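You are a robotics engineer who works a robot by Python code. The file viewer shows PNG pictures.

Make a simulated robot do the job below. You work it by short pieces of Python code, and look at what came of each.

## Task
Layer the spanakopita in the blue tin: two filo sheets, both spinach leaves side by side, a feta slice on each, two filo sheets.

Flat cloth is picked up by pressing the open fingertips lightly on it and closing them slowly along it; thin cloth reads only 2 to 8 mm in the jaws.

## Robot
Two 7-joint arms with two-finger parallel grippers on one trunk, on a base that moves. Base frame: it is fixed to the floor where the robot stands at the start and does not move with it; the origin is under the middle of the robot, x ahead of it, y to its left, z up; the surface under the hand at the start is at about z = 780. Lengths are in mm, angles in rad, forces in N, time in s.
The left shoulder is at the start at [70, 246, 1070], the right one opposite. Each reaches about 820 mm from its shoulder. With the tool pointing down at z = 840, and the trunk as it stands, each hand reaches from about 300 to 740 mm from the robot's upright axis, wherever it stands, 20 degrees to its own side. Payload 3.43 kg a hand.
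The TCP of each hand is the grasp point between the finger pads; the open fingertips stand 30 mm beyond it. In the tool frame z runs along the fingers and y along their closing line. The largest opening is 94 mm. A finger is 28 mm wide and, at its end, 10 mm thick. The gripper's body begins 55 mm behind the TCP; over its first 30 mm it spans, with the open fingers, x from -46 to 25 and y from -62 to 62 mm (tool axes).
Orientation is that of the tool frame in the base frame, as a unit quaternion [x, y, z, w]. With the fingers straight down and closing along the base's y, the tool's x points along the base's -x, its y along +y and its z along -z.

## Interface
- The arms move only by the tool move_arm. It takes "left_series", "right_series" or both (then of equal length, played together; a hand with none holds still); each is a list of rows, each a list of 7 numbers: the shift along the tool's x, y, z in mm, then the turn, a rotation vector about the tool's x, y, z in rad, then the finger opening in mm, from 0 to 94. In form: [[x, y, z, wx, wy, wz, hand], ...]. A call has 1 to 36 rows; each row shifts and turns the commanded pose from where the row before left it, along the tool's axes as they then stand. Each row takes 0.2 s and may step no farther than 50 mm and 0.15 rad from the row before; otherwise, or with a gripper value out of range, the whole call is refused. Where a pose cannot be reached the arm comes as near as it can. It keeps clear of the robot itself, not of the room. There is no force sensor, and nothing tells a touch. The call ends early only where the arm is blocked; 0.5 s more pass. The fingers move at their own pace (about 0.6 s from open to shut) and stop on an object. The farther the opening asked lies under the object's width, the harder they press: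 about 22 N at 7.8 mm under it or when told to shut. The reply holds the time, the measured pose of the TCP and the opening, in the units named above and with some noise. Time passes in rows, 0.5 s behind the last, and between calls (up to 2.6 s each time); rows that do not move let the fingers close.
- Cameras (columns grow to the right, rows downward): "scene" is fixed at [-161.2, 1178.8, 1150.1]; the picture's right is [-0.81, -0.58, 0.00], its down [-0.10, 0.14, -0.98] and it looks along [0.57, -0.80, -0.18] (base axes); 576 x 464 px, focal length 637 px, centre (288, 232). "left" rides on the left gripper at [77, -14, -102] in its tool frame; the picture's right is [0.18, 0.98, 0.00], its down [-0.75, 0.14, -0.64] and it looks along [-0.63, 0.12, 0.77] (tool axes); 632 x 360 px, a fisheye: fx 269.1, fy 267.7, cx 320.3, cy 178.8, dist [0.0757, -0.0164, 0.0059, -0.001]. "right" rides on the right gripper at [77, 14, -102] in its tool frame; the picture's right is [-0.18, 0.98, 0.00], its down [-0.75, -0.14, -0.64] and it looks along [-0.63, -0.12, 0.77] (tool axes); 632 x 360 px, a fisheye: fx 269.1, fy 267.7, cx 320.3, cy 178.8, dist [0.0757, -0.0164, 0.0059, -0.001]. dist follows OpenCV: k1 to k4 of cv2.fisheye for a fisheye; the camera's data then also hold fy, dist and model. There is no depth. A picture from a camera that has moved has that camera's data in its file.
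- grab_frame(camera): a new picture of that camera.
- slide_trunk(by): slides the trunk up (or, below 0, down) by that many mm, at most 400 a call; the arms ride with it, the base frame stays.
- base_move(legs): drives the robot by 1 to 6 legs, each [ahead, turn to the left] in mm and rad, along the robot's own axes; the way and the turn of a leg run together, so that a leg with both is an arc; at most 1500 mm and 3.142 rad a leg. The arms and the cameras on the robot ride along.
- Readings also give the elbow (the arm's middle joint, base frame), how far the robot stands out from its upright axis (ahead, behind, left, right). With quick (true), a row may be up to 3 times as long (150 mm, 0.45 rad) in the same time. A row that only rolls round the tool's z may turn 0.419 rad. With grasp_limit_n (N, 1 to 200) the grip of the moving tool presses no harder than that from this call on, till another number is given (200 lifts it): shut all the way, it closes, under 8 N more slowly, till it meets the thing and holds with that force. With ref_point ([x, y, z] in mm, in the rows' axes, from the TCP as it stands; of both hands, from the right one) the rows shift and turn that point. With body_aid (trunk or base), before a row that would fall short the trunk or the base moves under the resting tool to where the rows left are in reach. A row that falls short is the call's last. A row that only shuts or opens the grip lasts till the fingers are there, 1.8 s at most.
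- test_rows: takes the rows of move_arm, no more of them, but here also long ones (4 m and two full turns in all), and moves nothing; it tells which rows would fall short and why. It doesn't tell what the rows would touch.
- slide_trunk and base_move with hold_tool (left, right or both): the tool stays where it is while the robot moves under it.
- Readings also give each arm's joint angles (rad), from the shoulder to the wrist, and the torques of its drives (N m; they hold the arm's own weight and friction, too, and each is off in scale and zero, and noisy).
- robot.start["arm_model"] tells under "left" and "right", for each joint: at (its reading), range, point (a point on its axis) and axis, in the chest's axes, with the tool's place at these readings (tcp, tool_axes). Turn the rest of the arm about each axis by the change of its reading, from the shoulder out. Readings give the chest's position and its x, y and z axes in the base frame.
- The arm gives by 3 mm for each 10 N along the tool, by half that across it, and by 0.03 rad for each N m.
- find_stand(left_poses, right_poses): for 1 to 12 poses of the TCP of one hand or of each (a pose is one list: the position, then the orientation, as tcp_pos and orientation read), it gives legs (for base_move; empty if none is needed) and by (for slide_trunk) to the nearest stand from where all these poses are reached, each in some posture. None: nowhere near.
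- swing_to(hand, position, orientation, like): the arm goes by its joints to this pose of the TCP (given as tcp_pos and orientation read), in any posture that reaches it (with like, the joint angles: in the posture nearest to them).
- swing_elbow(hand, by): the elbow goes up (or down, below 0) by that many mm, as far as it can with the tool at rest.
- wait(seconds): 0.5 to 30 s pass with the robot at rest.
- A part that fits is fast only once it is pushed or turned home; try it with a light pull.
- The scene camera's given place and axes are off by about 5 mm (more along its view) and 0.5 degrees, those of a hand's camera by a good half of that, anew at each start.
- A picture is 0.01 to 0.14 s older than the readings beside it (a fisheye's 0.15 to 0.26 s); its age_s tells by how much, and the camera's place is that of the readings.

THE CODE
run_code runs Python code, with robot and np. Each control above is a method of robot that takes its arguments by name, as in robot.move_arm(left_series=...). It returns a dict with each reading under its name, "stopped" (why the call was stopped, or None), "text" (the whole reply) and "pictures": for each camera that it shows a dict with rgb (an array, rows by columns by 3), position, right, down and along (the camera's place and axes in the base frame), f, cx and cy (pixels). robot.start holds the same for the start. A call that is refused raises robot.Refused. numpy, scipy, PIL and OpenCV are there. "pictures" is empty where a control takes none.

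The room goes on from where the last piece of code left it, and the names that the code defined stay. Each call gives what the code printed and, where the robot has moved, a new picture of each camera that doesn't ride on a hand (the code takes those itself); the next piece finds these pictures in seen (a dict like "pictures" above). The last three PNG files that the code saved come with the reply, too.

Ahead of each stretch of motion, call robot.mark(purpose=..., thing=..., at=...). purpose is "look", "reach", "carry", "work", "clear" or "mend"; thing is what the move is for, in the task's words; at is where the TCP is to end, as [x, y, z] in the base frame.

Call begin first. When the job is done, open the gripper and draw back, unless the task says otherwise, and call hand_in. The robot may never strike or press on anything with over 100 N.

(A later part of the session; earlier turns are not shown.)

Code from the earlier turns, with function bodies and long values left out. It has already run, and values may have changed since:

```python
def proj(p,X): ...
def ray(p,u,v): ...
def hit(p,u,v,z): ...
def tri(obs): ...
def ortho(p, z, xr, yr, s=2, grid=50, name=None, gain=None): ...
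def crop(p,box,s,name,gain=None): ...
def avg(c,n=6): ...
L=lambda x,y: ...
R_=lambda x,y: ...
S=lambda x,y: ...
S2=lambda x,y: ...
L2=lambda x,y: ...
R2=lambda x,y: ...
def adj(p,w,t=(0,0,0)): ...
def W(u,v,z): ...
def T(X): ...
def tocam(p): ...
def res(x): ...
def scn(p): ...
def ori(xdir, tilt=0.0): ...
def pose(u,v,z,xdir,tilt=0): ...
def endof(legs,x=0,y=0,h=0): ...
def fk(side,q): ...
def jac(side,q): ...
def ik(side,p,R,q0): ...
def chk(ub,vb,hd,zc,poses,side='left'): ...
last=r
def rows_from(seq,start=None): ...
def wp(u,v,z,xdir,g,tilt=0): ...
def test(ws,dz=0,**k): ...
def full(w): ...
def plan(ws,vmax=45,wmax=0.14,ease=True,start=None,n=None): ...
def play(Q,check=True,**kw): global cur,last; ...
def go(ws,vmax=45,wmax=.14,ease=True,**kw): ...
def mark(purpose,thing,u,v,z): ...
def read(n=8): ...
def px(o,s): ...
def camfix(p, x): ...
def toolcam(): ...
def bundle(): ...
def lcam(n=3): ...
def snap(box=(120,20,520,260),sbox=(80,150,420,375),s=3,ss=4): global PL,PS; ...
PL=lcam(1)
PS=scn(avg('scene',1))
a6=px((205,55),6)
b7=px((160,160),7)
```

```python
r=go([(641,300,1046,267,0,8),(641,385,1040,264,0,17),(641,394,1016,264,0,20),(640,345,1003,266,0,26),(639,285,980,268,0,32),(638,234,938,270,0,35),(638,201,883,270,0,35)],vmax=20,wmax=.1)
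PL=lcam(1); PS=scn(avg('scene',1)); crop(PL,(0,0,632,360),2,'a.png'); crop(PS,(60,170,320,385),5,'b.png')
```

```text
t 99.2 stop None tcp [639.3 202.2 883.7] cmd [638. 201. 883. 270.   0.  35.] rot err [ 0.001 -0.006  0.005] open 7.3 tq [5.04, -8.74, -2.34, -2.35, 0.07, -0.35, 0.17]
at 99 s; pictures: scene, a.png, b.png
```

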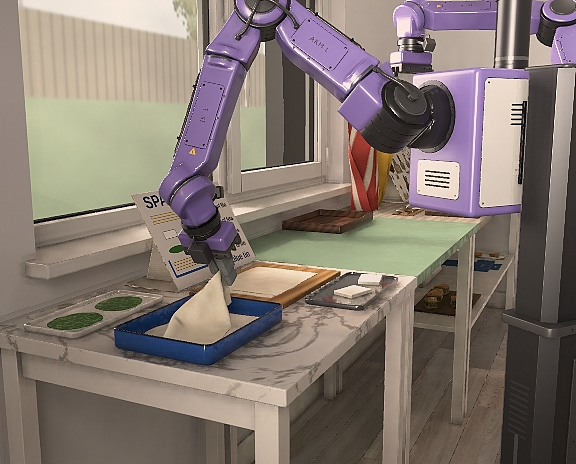

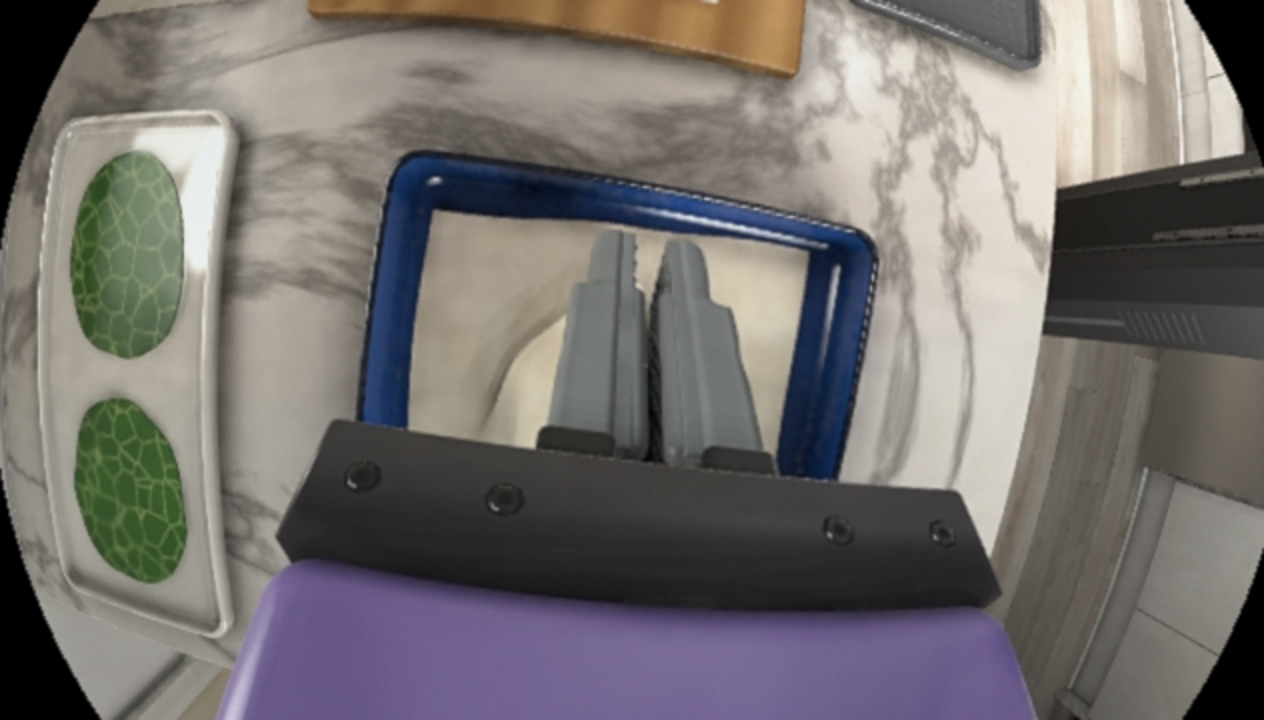

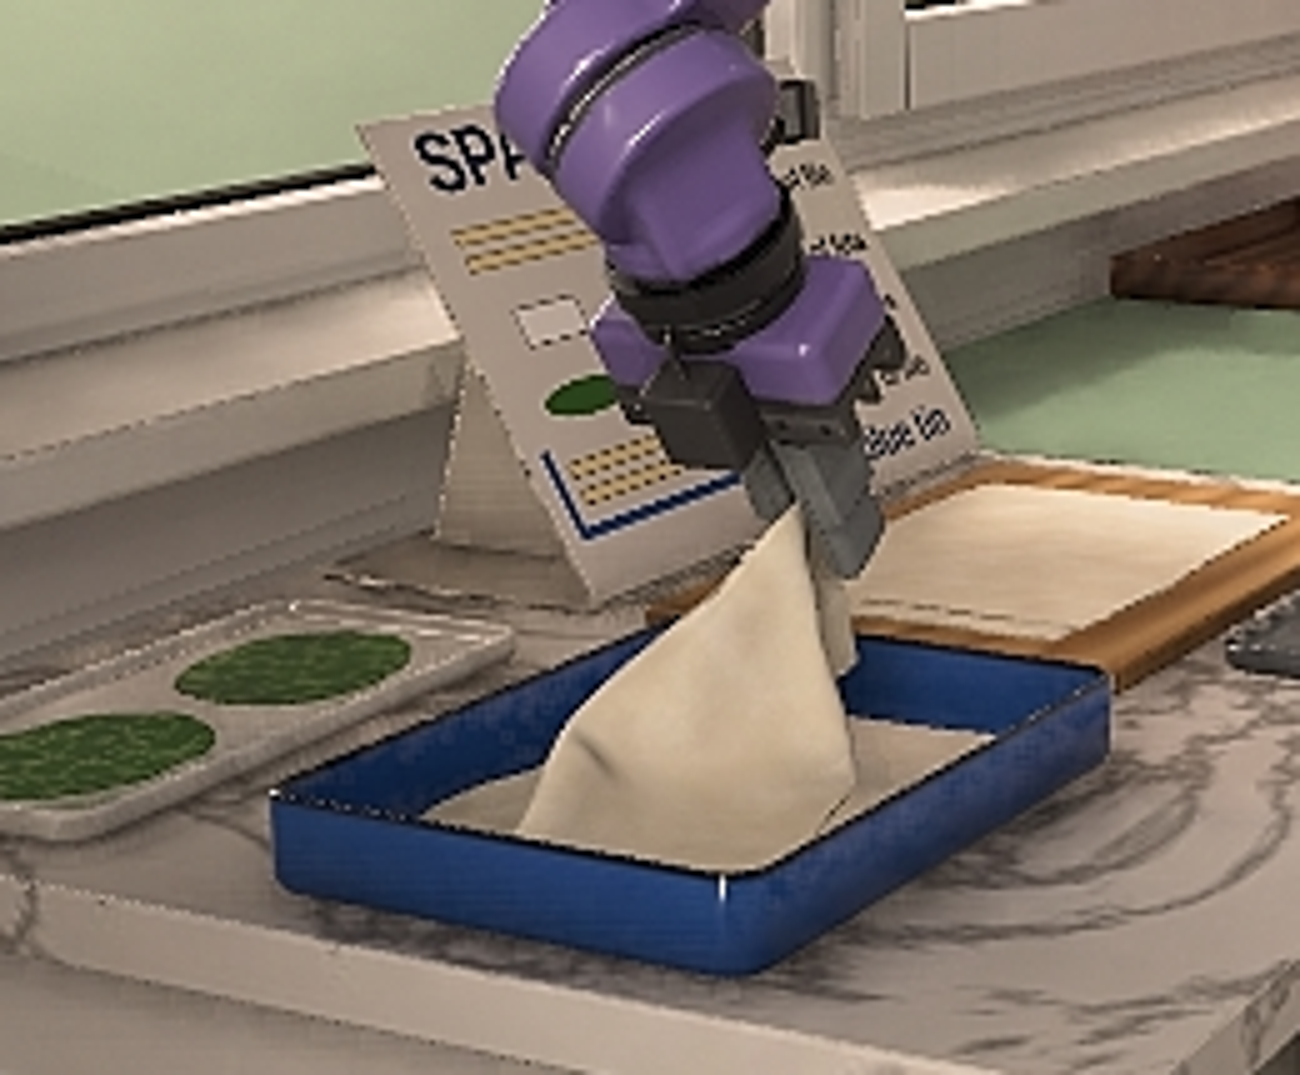

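```python
mark('mend','second filo sheet, lay it leftward',641,108,1010)
r=go([(639,222,950,269,0,24),(640,205,1005,267,0,8),(641,160,1012,266,0,0),(641,108,1010,266,0,0)],vmax=22,wmax=.1)
PL=lcam(1); PS=scn(avg('scene',1)); crop(PL,(0,0,632,360),2,'a.png'); crop(PS,(100,160,340,385),5,'b.png')
ortho(tocam(PL),803,(500,780),(100,440),3,name='c.png',grid=20)
```

```text
t 102.9 stop None tcp [ 640.9  111.2 1009.4] cmd [ 641.  108. 1010.  266.    0.    0.] rot err [0.    0.    0.001] open 7.3 tq [8.56, -1.61, -4.0, -4.8, -0.21, 0.1, 0.26]
at 103 s; pictures: scene, a.png, b.png, c.png
```

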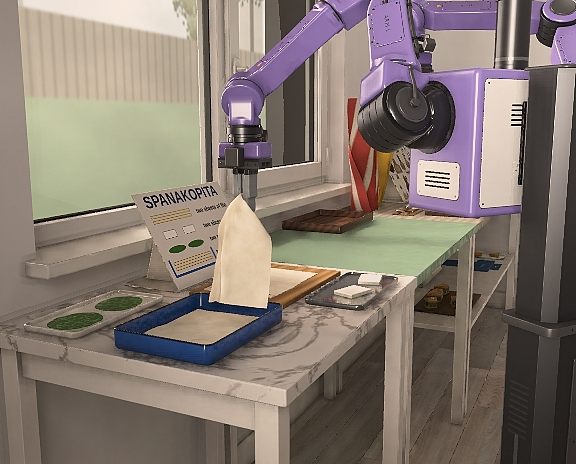

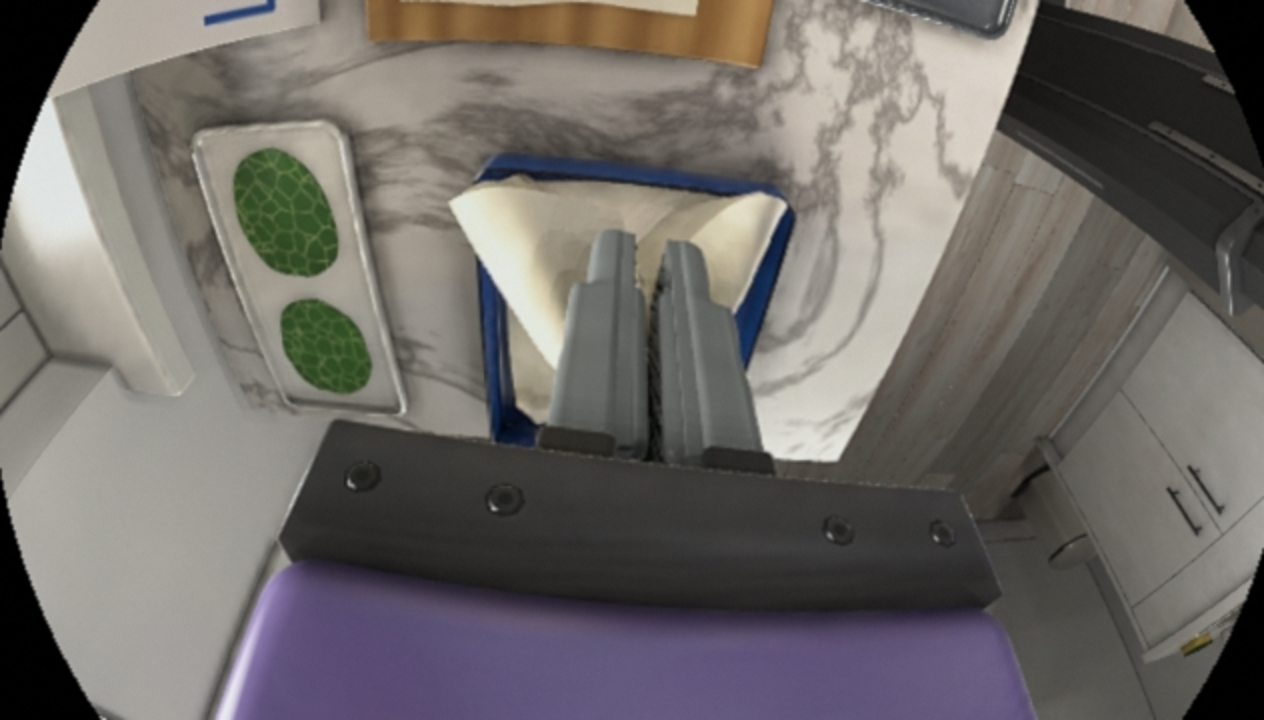

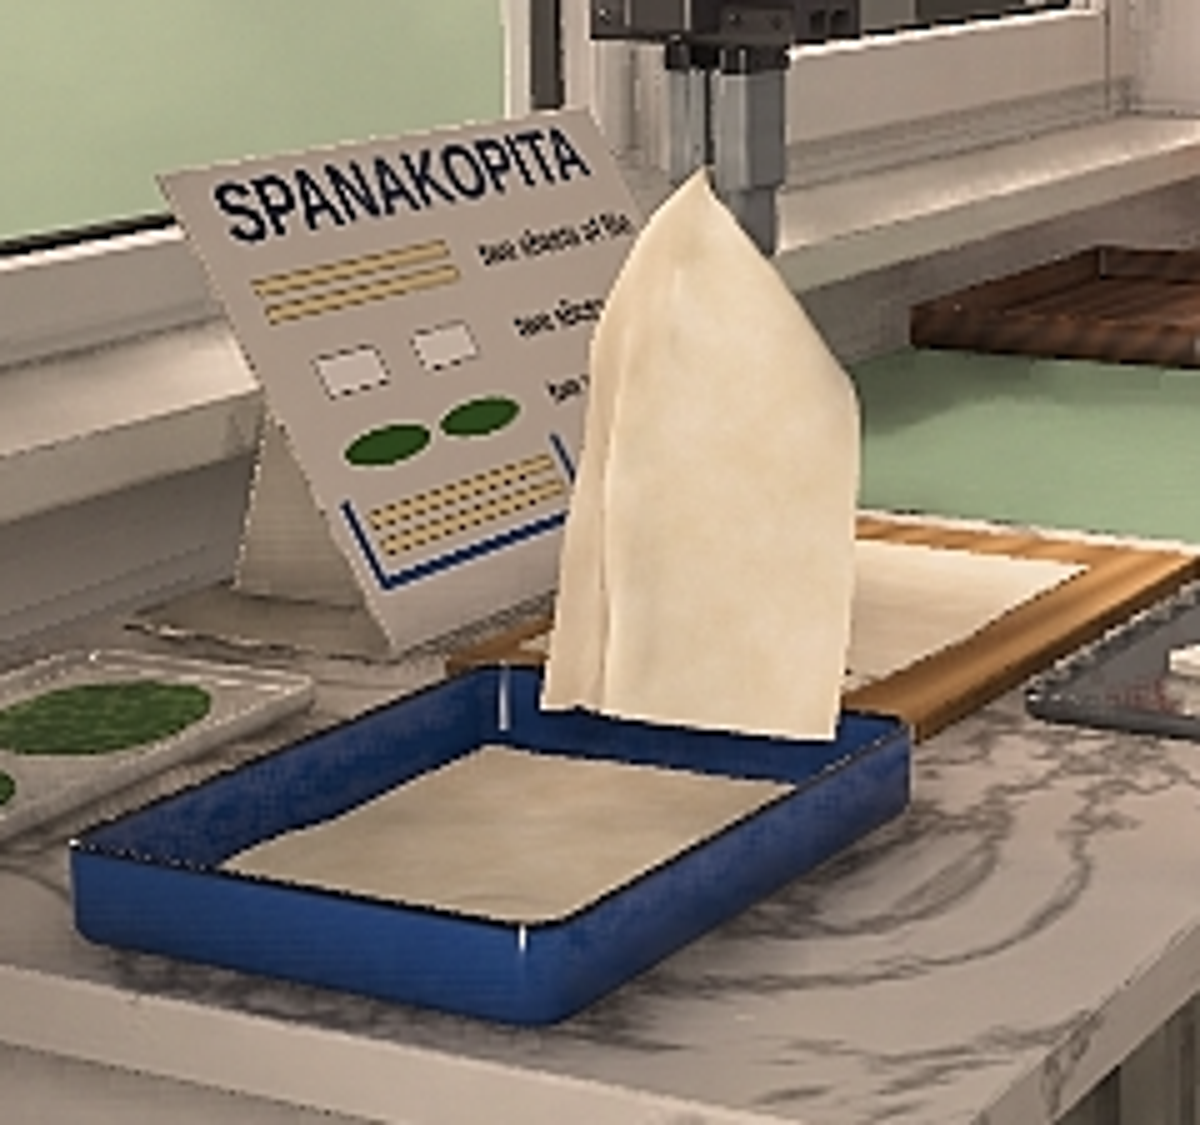

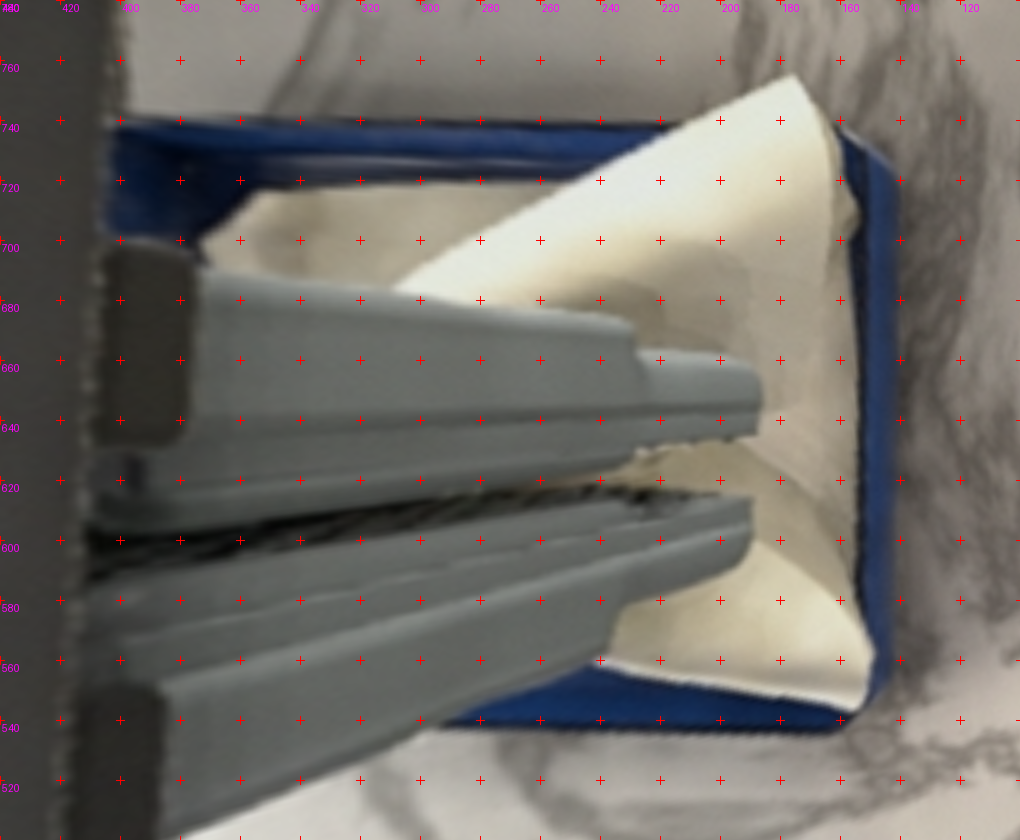

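```python
PL=lcam(2); PS=scn(avg('scene',2)); crop(PL,(215,70,405,170),7,'a.png',gain=(80,255)); crop(PS,(190,230,290,325),11,'b.png',gain=(60,255))
s5=px((100,160),5)
for z in (800,805,810): print(z,[T(hit(PS,*s5(*a),z)).round() for a in [(541,708),(575,708),(604,712),(835,739)]])
```

```text
800 [array([706., 147., 800.]), array([693., 141., 800.]), array([680., 141., 800.]), array([579., 136., 800.])]
805 [array([696., 161., 805.]), array([684., 156., 805.]), array([670., 156., 805.]), array([571., 151., 805.])]
810 [array([686., 176., 810.]), array([674., 171., 810.]), array([661., 171., 810.]), array([564., 166., 810.])]
at 105 s; pictures: a.png, b.png
```

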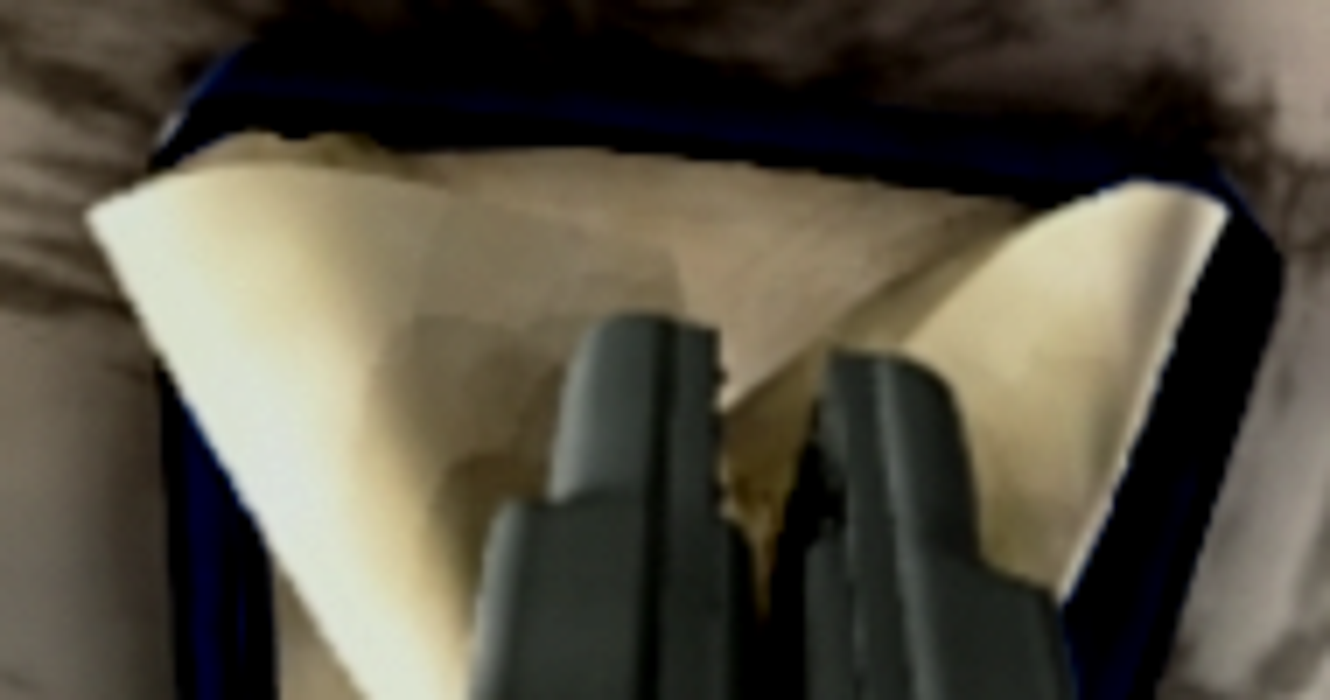

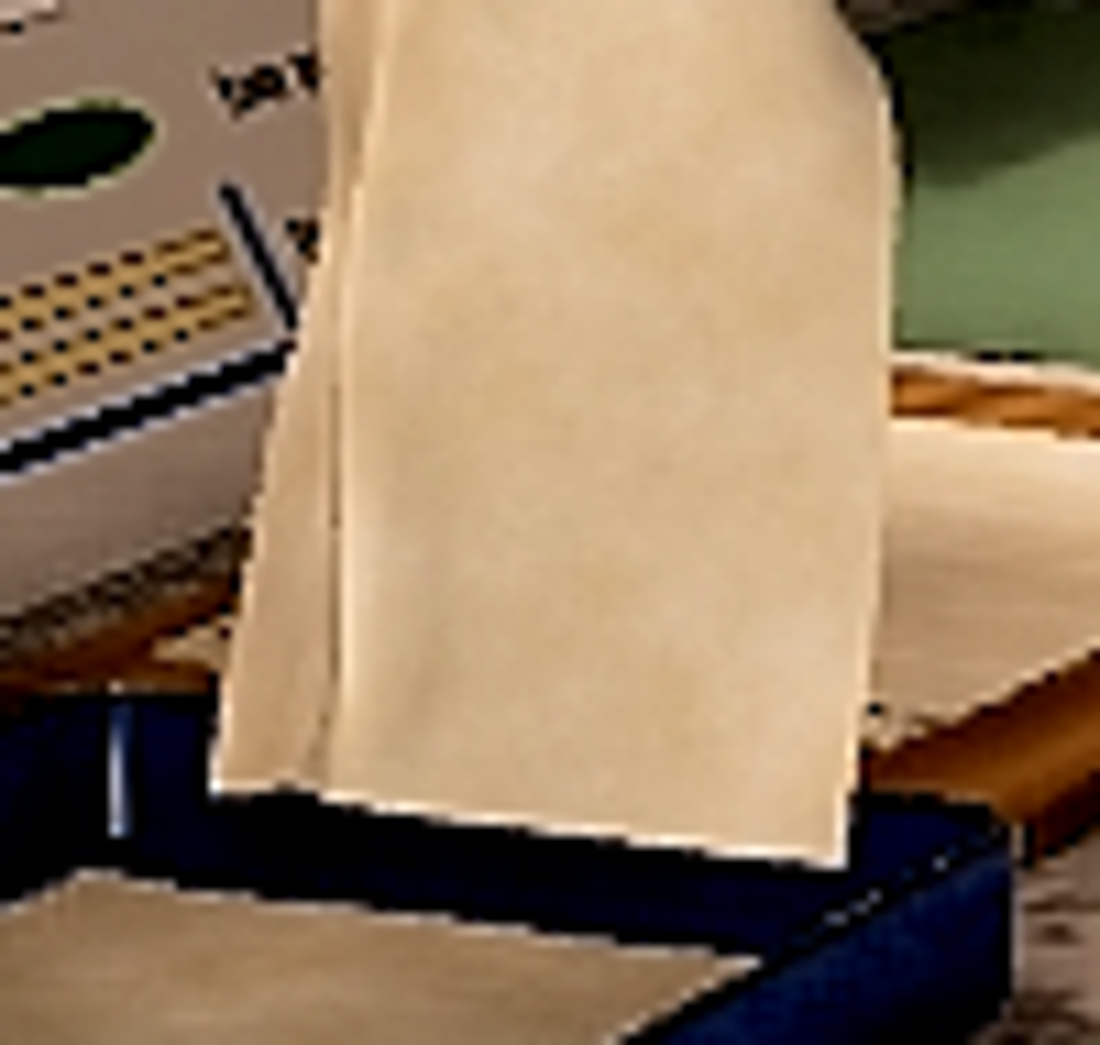

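```python
mark('carry','second filo sheet',636,320,828)
r=go([(640,112,988,267,0,1),(640,143,962,268,0,16),(639,182,936,269,0,30),(638,246,891,270,0,50)],vmax=18,wmax=.1)
PL=lcam(1); PS=scn(avg('scene',1)); crop(PL,(120,0,520,260),3,'a.png'); crop(PS,(100,230,320,385),5,'b.png')
ortho(tocam(PL),788,(500,780),(100,440),3,name='c.png',grid=20,gain=(40,230))
```

```text
t 107.8 stop None tcp [639.  246.2 891.1] cmd [638. 246. 891. 270.   0.  50.] rot err [-0.    -0.001  0.003] open 7.3 tq [2.76, -11.97, -1.72, -3.28, 0.13, -0.59, 0.15]
at 108 s; pictures: scene, a.png, b.png, c.png
```

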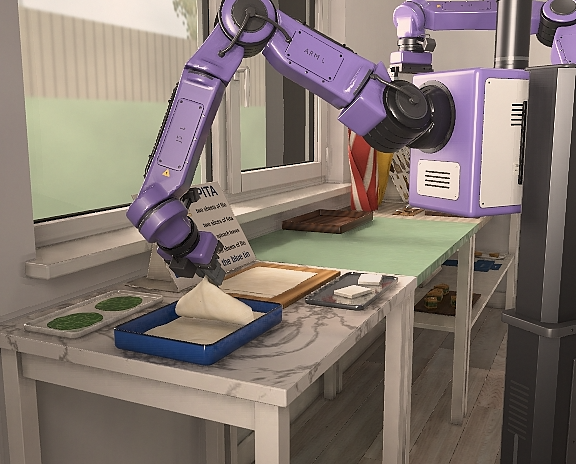

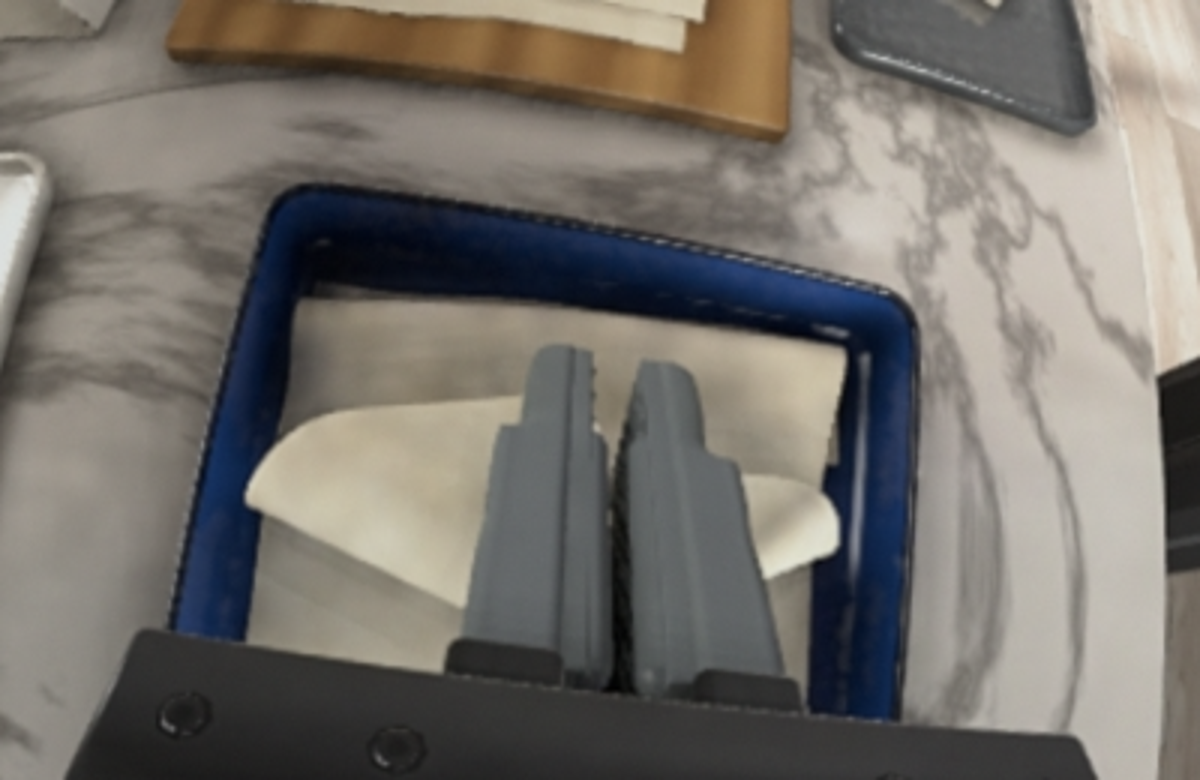

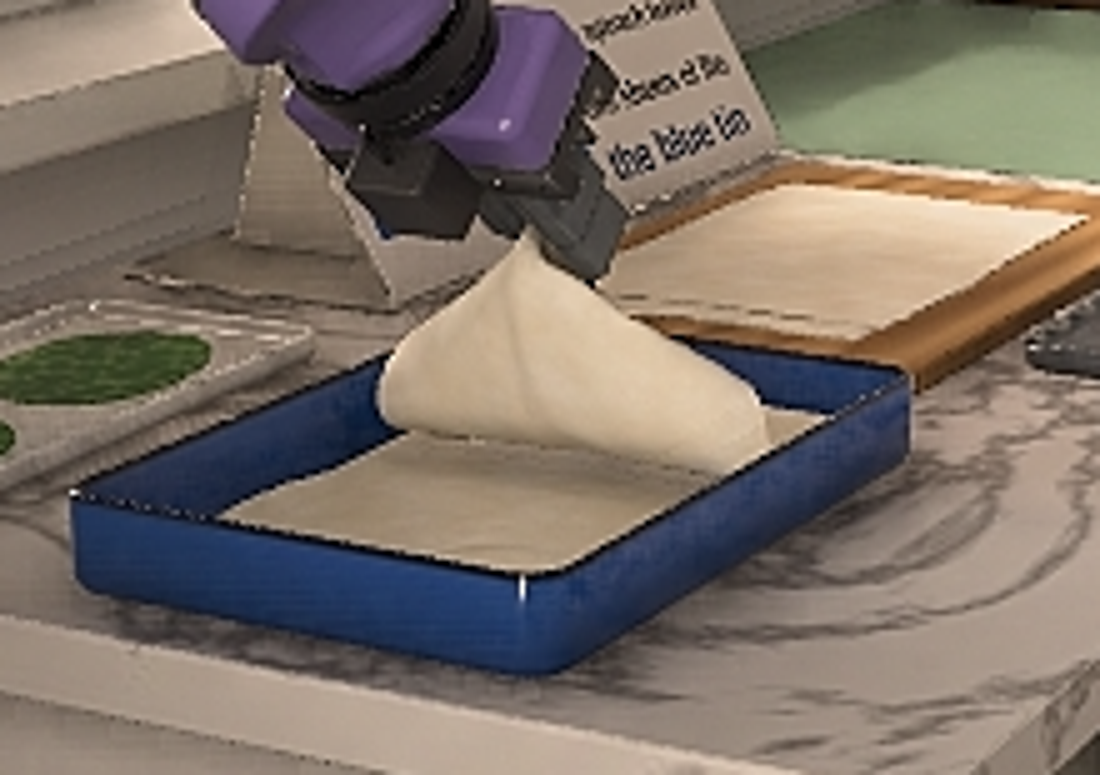

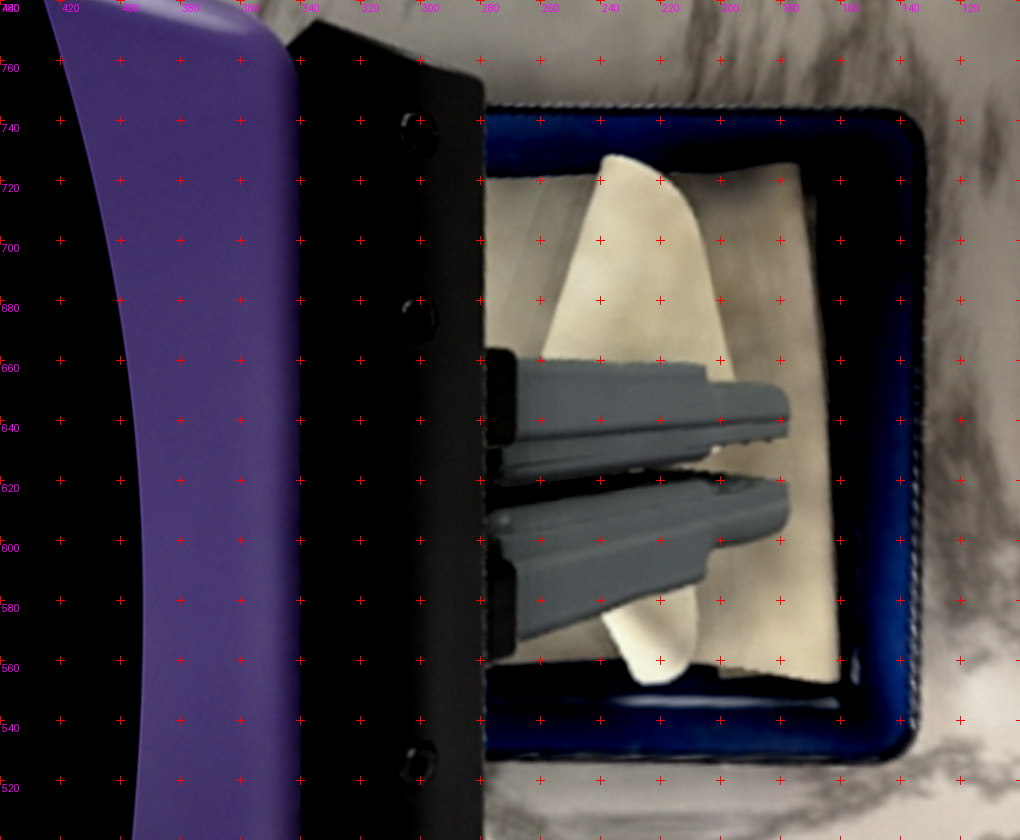

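```python
r=go([(641,288,854,270,0,58),(643,324,830,270,0,60)],vmax=18,wmax=.1)
PL=lcam(1); PS=scn(avg('scene',1)); crop(PL,(120,0,520,260),3,'a.png'); crop(PS,(60,230,300,385),5,'b.png')
ortho(tocam(PL),788,(500,780),(100,440),3,name='c.png',grid=20,gain=(40,230))
```

```text
t 110.2 stop None tcp [642.8 325.8 832.3] cmd [643. 324. 830. 270.   0.  60.] rot err [ 0.    -0.004  0.002] open 7.3 tq [0.17, -13.92, -1.24, -3.56, 0.1, -0.4, 0.18]
at 110 s; pictures: scene, a.png, b.png, c.png
```

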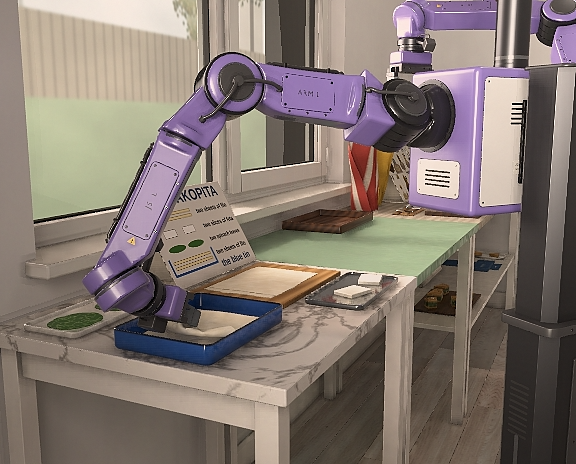

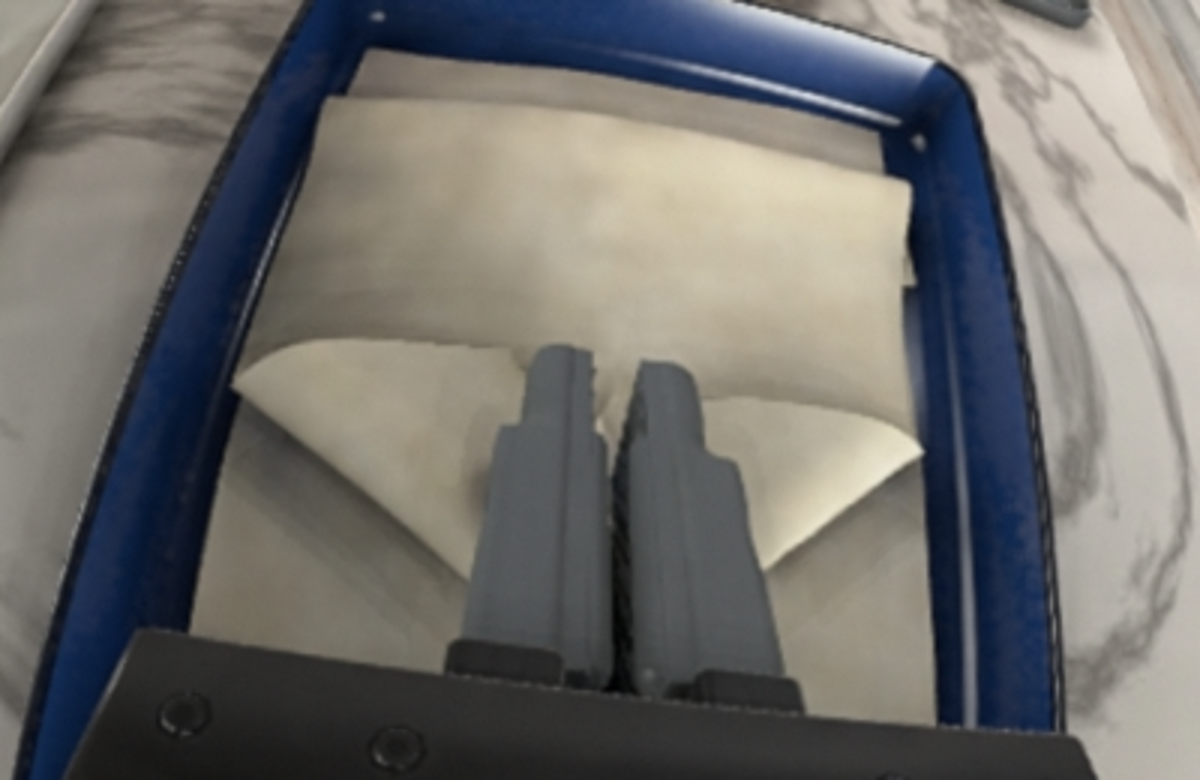

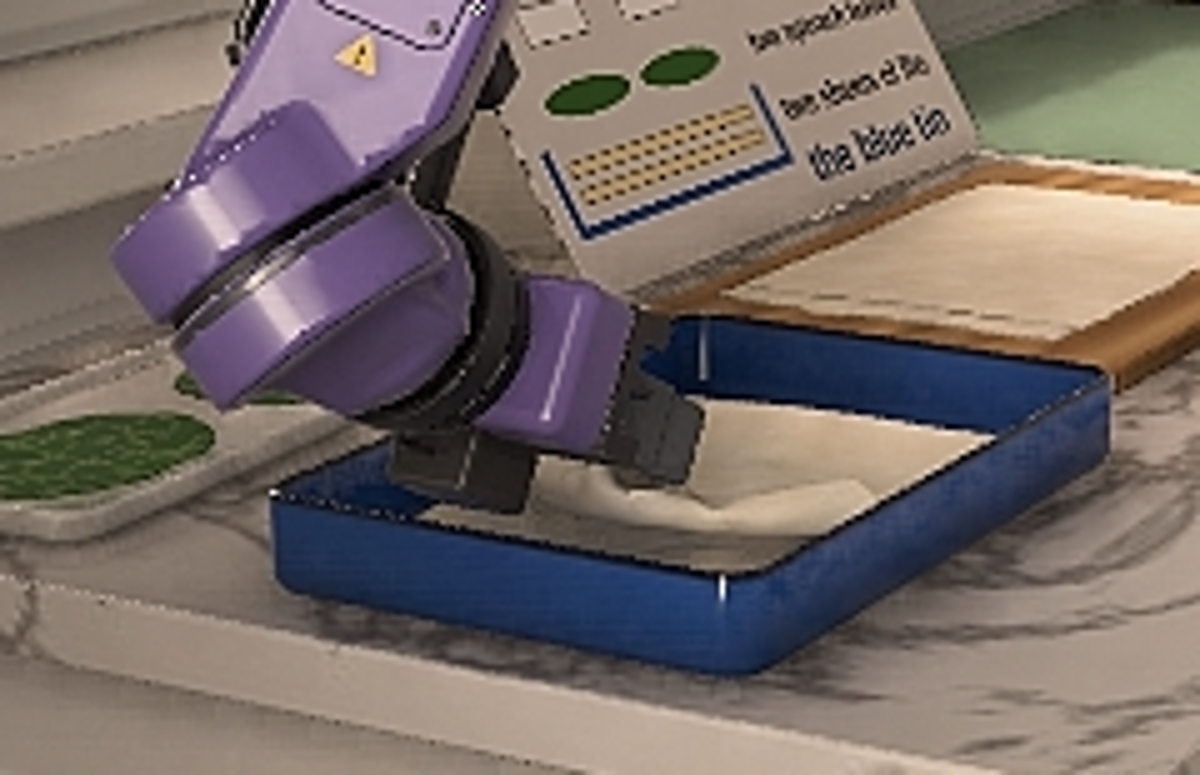

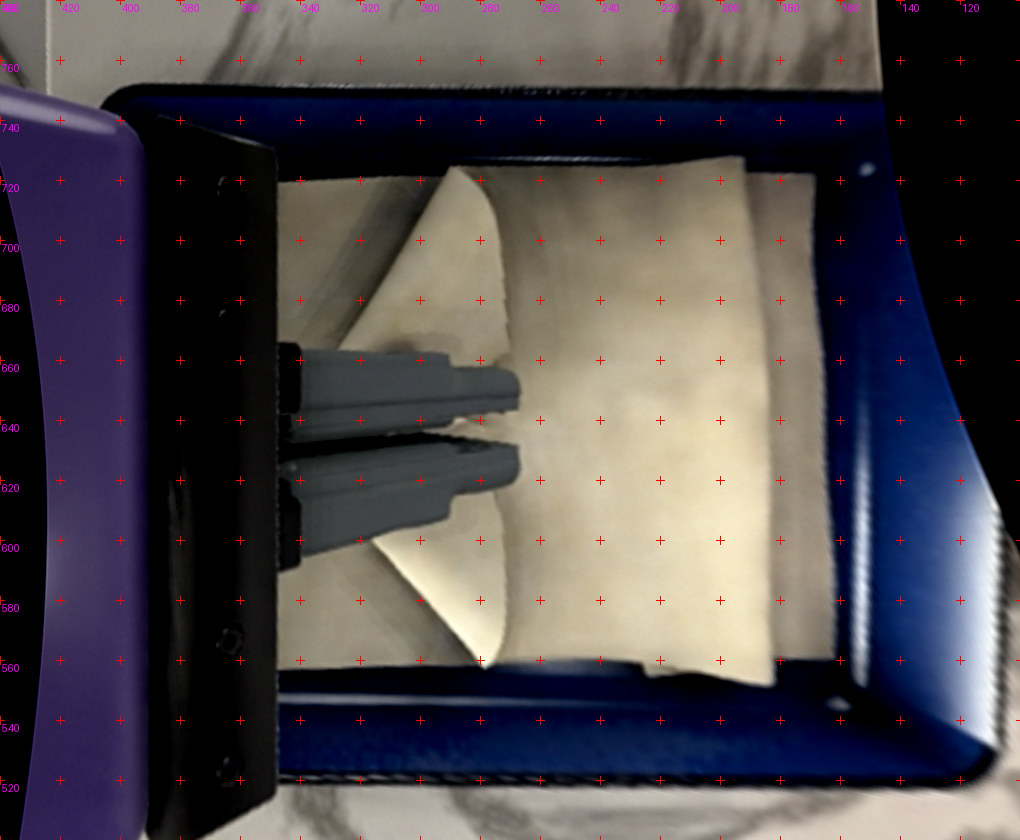

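```python
mark('mend','second filo sheet, end tucked under',640,85,1035)
r=go([(642,296,880,270,0,50),(641,230,970,269,0,25),(640,150,1040,267,0,6),(640,85,1038,266,0,0)],vmax=24,wmax=.11)
PL=lcam(1); PS=scn(avg('scene',1)); crop(PL,(120,0,520,260),3,'a.png'); crop(PS,(100,140,340,385),5,'b.png')
```

```text
Traceback (most recent call last):
  File "code52", line 3, in <module>
    r=go([(642,296,880,270,0,50),(641,230,970,269,0,25),(640,150,1040,267,0,6),(640,85,1038,266,0,0)],vmax=24,wmax=.11)
  File "code13", line 35, in go
    def go(ws,vmax=45,wmax=.14,ease=True,**kw): return play(plan(ws,vmax,wmax,ease),**kw)
                                                       ~~~~^^^^^^^^^^^^^^^^^^^^^^^^^^^^^^
  File "code13", line 28, in play
    if 'every row is in reach' not in t: raise RuntimeError(t)
                                         ^^^^^^^^^^^^^^^^^^^^^
RuntimeError: left hand would fall short: row 13 (row 13: the arm would meet the robot's body; short by 24.0 mm and 0.052 rad; another posture of the arm reaches the last pose; with body_aid the robot looks for a place from which the rows are in reach)
at 110 s; pictures: scene
```

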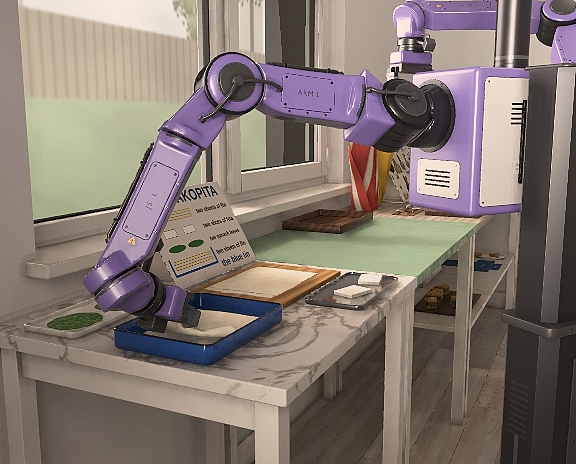

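```python
def tq(Q):
    out=[]
    return robot.test_rows(left_series=rows_from([wp(*w) for w in Q[:36]]))['text'][:150]
Q=plan([(642,296,880,270,0,50),(641,230,970,269,0,25),(640,150,1040,267,0,6),(640,85,1038,266,0,0)],24,.11); print(Q[10:15].round())
for ws in [[(642,296,880,270,0,46),(641,230,965,269,0,12),(645,150,1035,267,0,0),(642,85,1036,266,0,0)],
           [(642,296,880,270,0,48),(645,225,965,269,0,20),(655,150,1035,267,0,3),(644,85,1036,266,0,0)]]:
    print(tq(plan(ws,24,.11)))
```

```text
[[6.400e+02 1.800e+02 1.027e+03 2.680e+02 0.000e+00 1.100e+01]
 [6.400e+02 1.590e+02 1.039e+03 2.670e+02 0.000e+00 7.000e+00]
 [6.400e+02 1.360e+02 1.040e+03 2.670e+02 0.000e+00 4.000e+00]
 [6.400e+02 1.120e+02 1.040e+03 2.660e+02 0.000e+00 2.000e+00]
 [6.400e+02 9.400e+01 1.039e+03 2.660e+02 0.000e+00 1.000e+00]]
left hand would fall short: row 14 (row 14: the arm would meet the robot's body; short by 21.0 mm and 0.0 rad; another posture of the arm reaches the 
left hand would fall short: row 13 (row 13: the arm would meet the robot's body; short by 10.0 mm and 0.017 rad; another posture of the arm reaches th
at 110 s; pictures: scene
```

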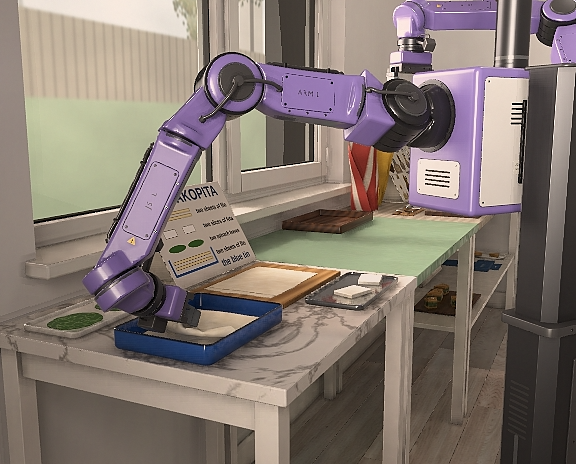

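```python
np.set_printoptions(suppress=True,linewidth=150)
print(last['chest position'],last['left_joint angles'])
rest=[(640,95,1004,268,0,3),(640,190,978,269,0,20),(640,252,940,270,0,40),(640,290,892,270,0,54),(640,322,828,270,0,60)]
for ws in [[(642,296,880,270,0,48),(641,230,965,269,0,20),(645,160,1022,267,0,3),(644,80,1024,266,0,0)],
           [(642,296,880,270,0,48),(648,225,965,269,0,20),(668,150,1032,267,0,3),(650,80,1030,266,0,0)],
           [(642,296,880,270,0,48),(648,225,965,269,0,20),(675,150,1036,267,0,3),(660,85,1032,266,0,0),(642,82,1008,266,0,0)]]:
    Q=plan(ws,22,.1); print(len(Q),tq(Q)); print('   ',tq(np.vstack([Q,plan(rest,26,.12,start=Q[-1])])))
```

```text
[146.2, -12.8, 1162.6] [2.602, 1.281, -1.15, 1.328, 1.278, -1.812, 0.805]
17 left hand would fall short: row 14 (row 14: the arm would meet the robot's body; short by 10.0 mm and 0.017 rad; another posture of the arm reaches th
    left hand would fall short: row 14 (row 14: the arm would meet the robot's body; short by 10.0 mm and 0.017 rad; another posture of the arm reaches th
18 left hand would fall short: row 15 (row 15: the arm would meet the robot's body; short by 8.0 mm and 0.017 rad; another posture of the arm reaches the
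    left hand would fall short: row 15 (row 15: the arm would meet the robot's body; short by 8.0 mm and 0.017 rad; another posture of the arm reaches the
19 left hand would fall short: row 16 (row 16: the arm would meet the robot's body; short by 23.0 mm and 0.017 rad; another posture of the arm reaches th
    left hand would fall short: row 16 (row 16: the arm would meet the robot's body; short by 23.0 mm and 0.017 rad; another posture of the arm reaches th
at 110 s; pictures: scene
```

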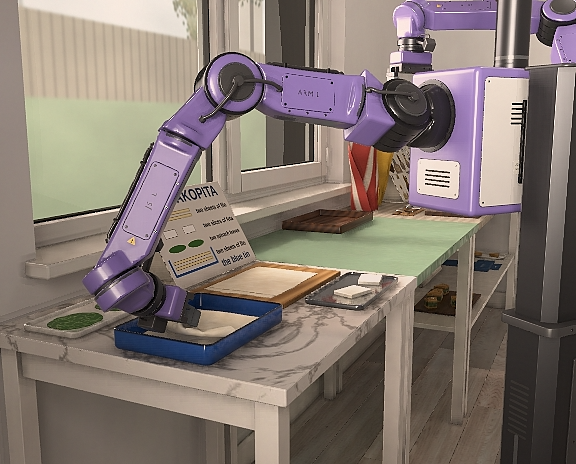

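```python
for ws in [[(642,296,880,270,0,48),(641,230,965,269,0,20),(642,160,1022,267,0,3),(642,80,1022,266,0,0)],
           [(642,290,880,270,0,44),(641,225,960,269,0,14),(642,160,1012,267,0,0),(642,80,1014,266,0,0)],
           [(642,296,880,270,0,50),(641,230,965,269,0,30),(642,150,1025,267,0,20),(642,85,1025,266,0,15)]]:
    for vm in (26,18,13):
        Q=plan(ws,vm,.1); print(vm,len(Q),tq(Q)[:100])
```

```text
26 16 left hand would fall short: row 13 (row 13: the arm would meet the robot's body; short by 13.0 mm an
18 21 left hand would fall short: row 17 (row 17: the arm would meet the robot's body; short by 8.0 mm and
13 28 every row is in reach
26 16 every row is in reach
18 20 left hand would fall short: row 16 (row 16: the arm would meet the robot's body; short by 8.0 mm and
13 27 every row is in reach
26 15 every row is in reach
18 20 every row is in reach
13 28 every row is in reach
at 110 s; pictures: scene
```

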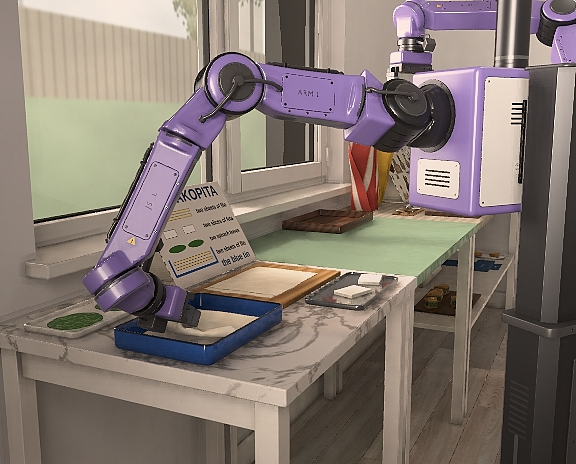

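```python
mark('mend','second filo sheet, end tucked under',642,85,1032)
r=go([(642,296,880,270,0,50),(641,230,968,269,0,32),(642,155,1034,267,0,22),(642,85,1032,266,0,16)],vmax=24,wmax=.11)
PL=lcam(1); PS=scn(avg('scene',1)); crop(PL,(120,0,520,260),3,'a.png'); crop(PS,(100,140,340,385),5,'b.png')
```

```text
t 114.0 stop None tcp [ 641.    88.2 1030. ] cmd [ 642.   85. 1032.  266.    0.   16.] rot err [-0.002  0.002  0.002] open 7.3 tq [8.52, -1.91, -4.32, -4.52, -0.02, -0.02, 0.22]
at 114 s; pictures: scene, a.png, b.png
```

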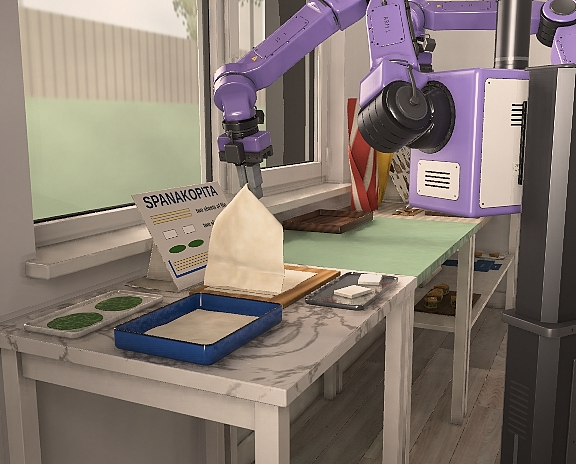

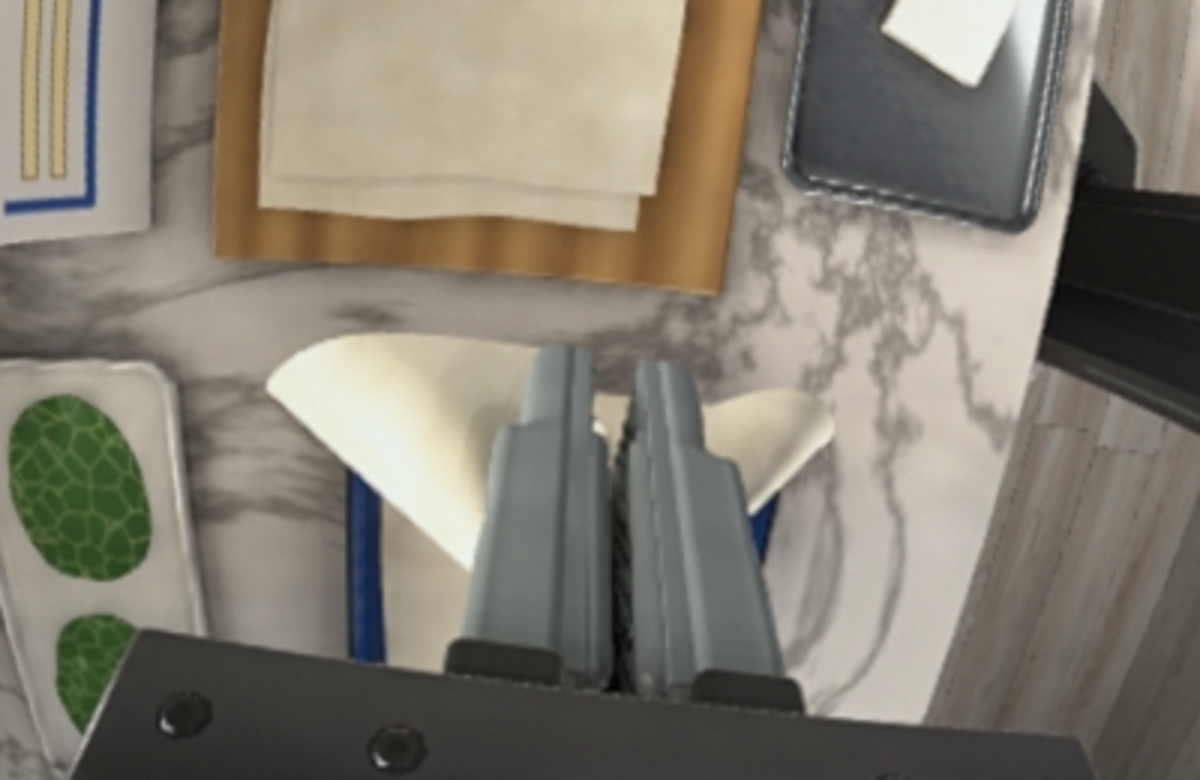

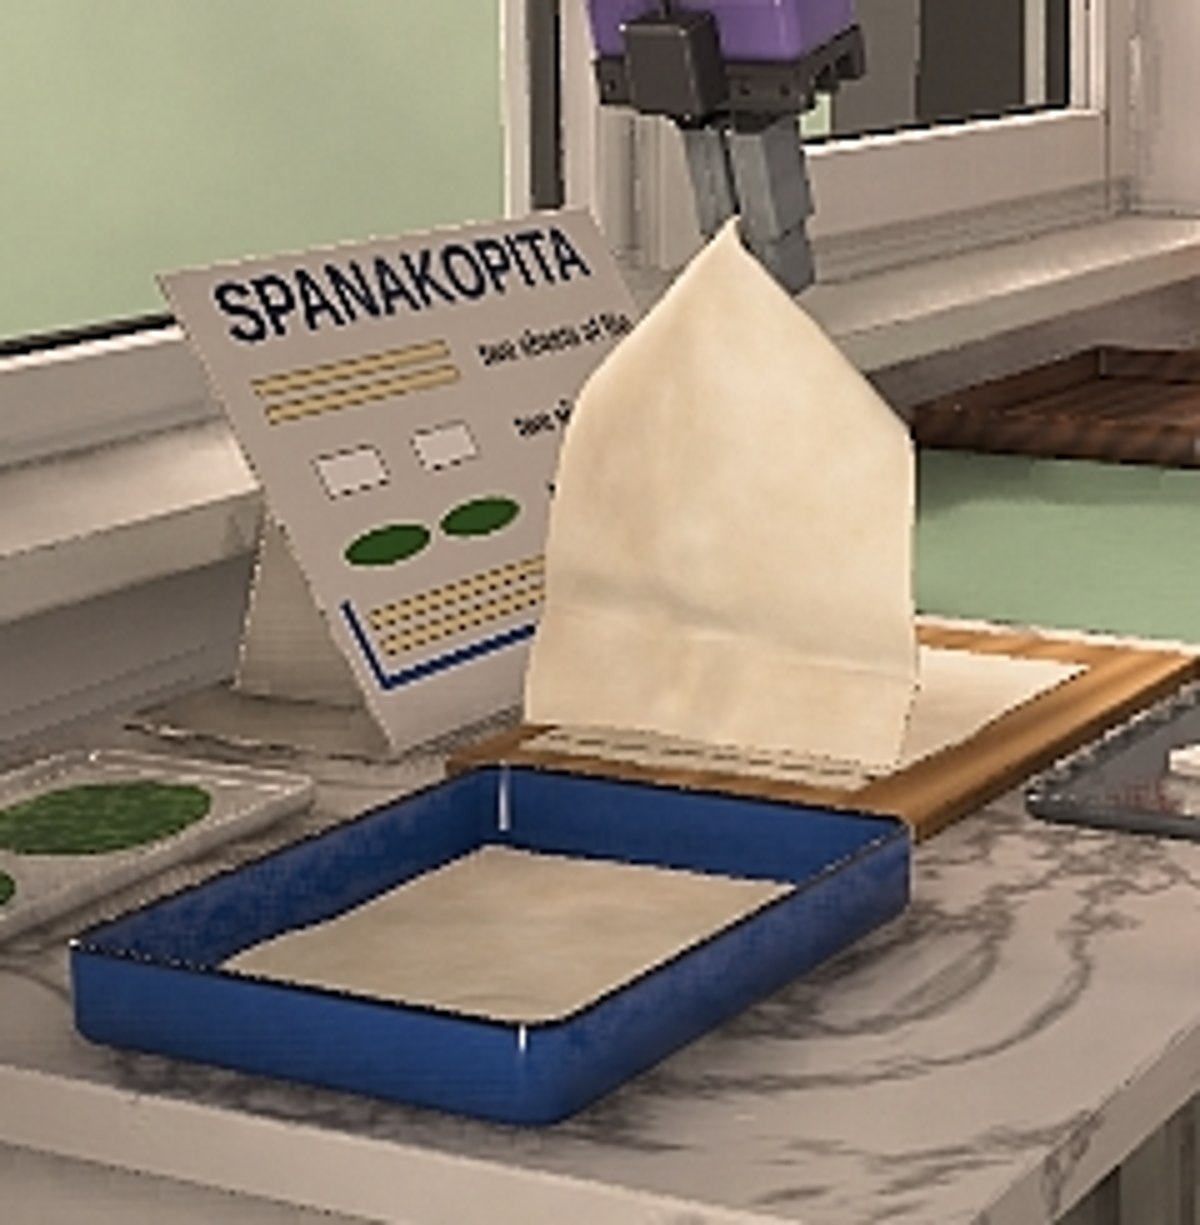

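```python
PS=scn(avg('scene',1)); crop(PS,(180,230,310,320),9,'b.png',gain=(60,255))
s5=px((100,140),5)
for z in (815,820,825,830): print(z,[T(hit(PS,*s5(*a),z)).round() for a in [(526,722),(900,765)]])
```

```text
815 [array([754.,  83., 815.]), array([580.,  79., 815.])]
820 [array([743.,  99., 820.]), array([572.,  95., 820.])]
825 [array([732., 116., 825.]), array([563., 112., 825.])]
830 [array([721., 132., 830.]), array([555., 128., 830.])]
at 117 s; pictures: b.png
```

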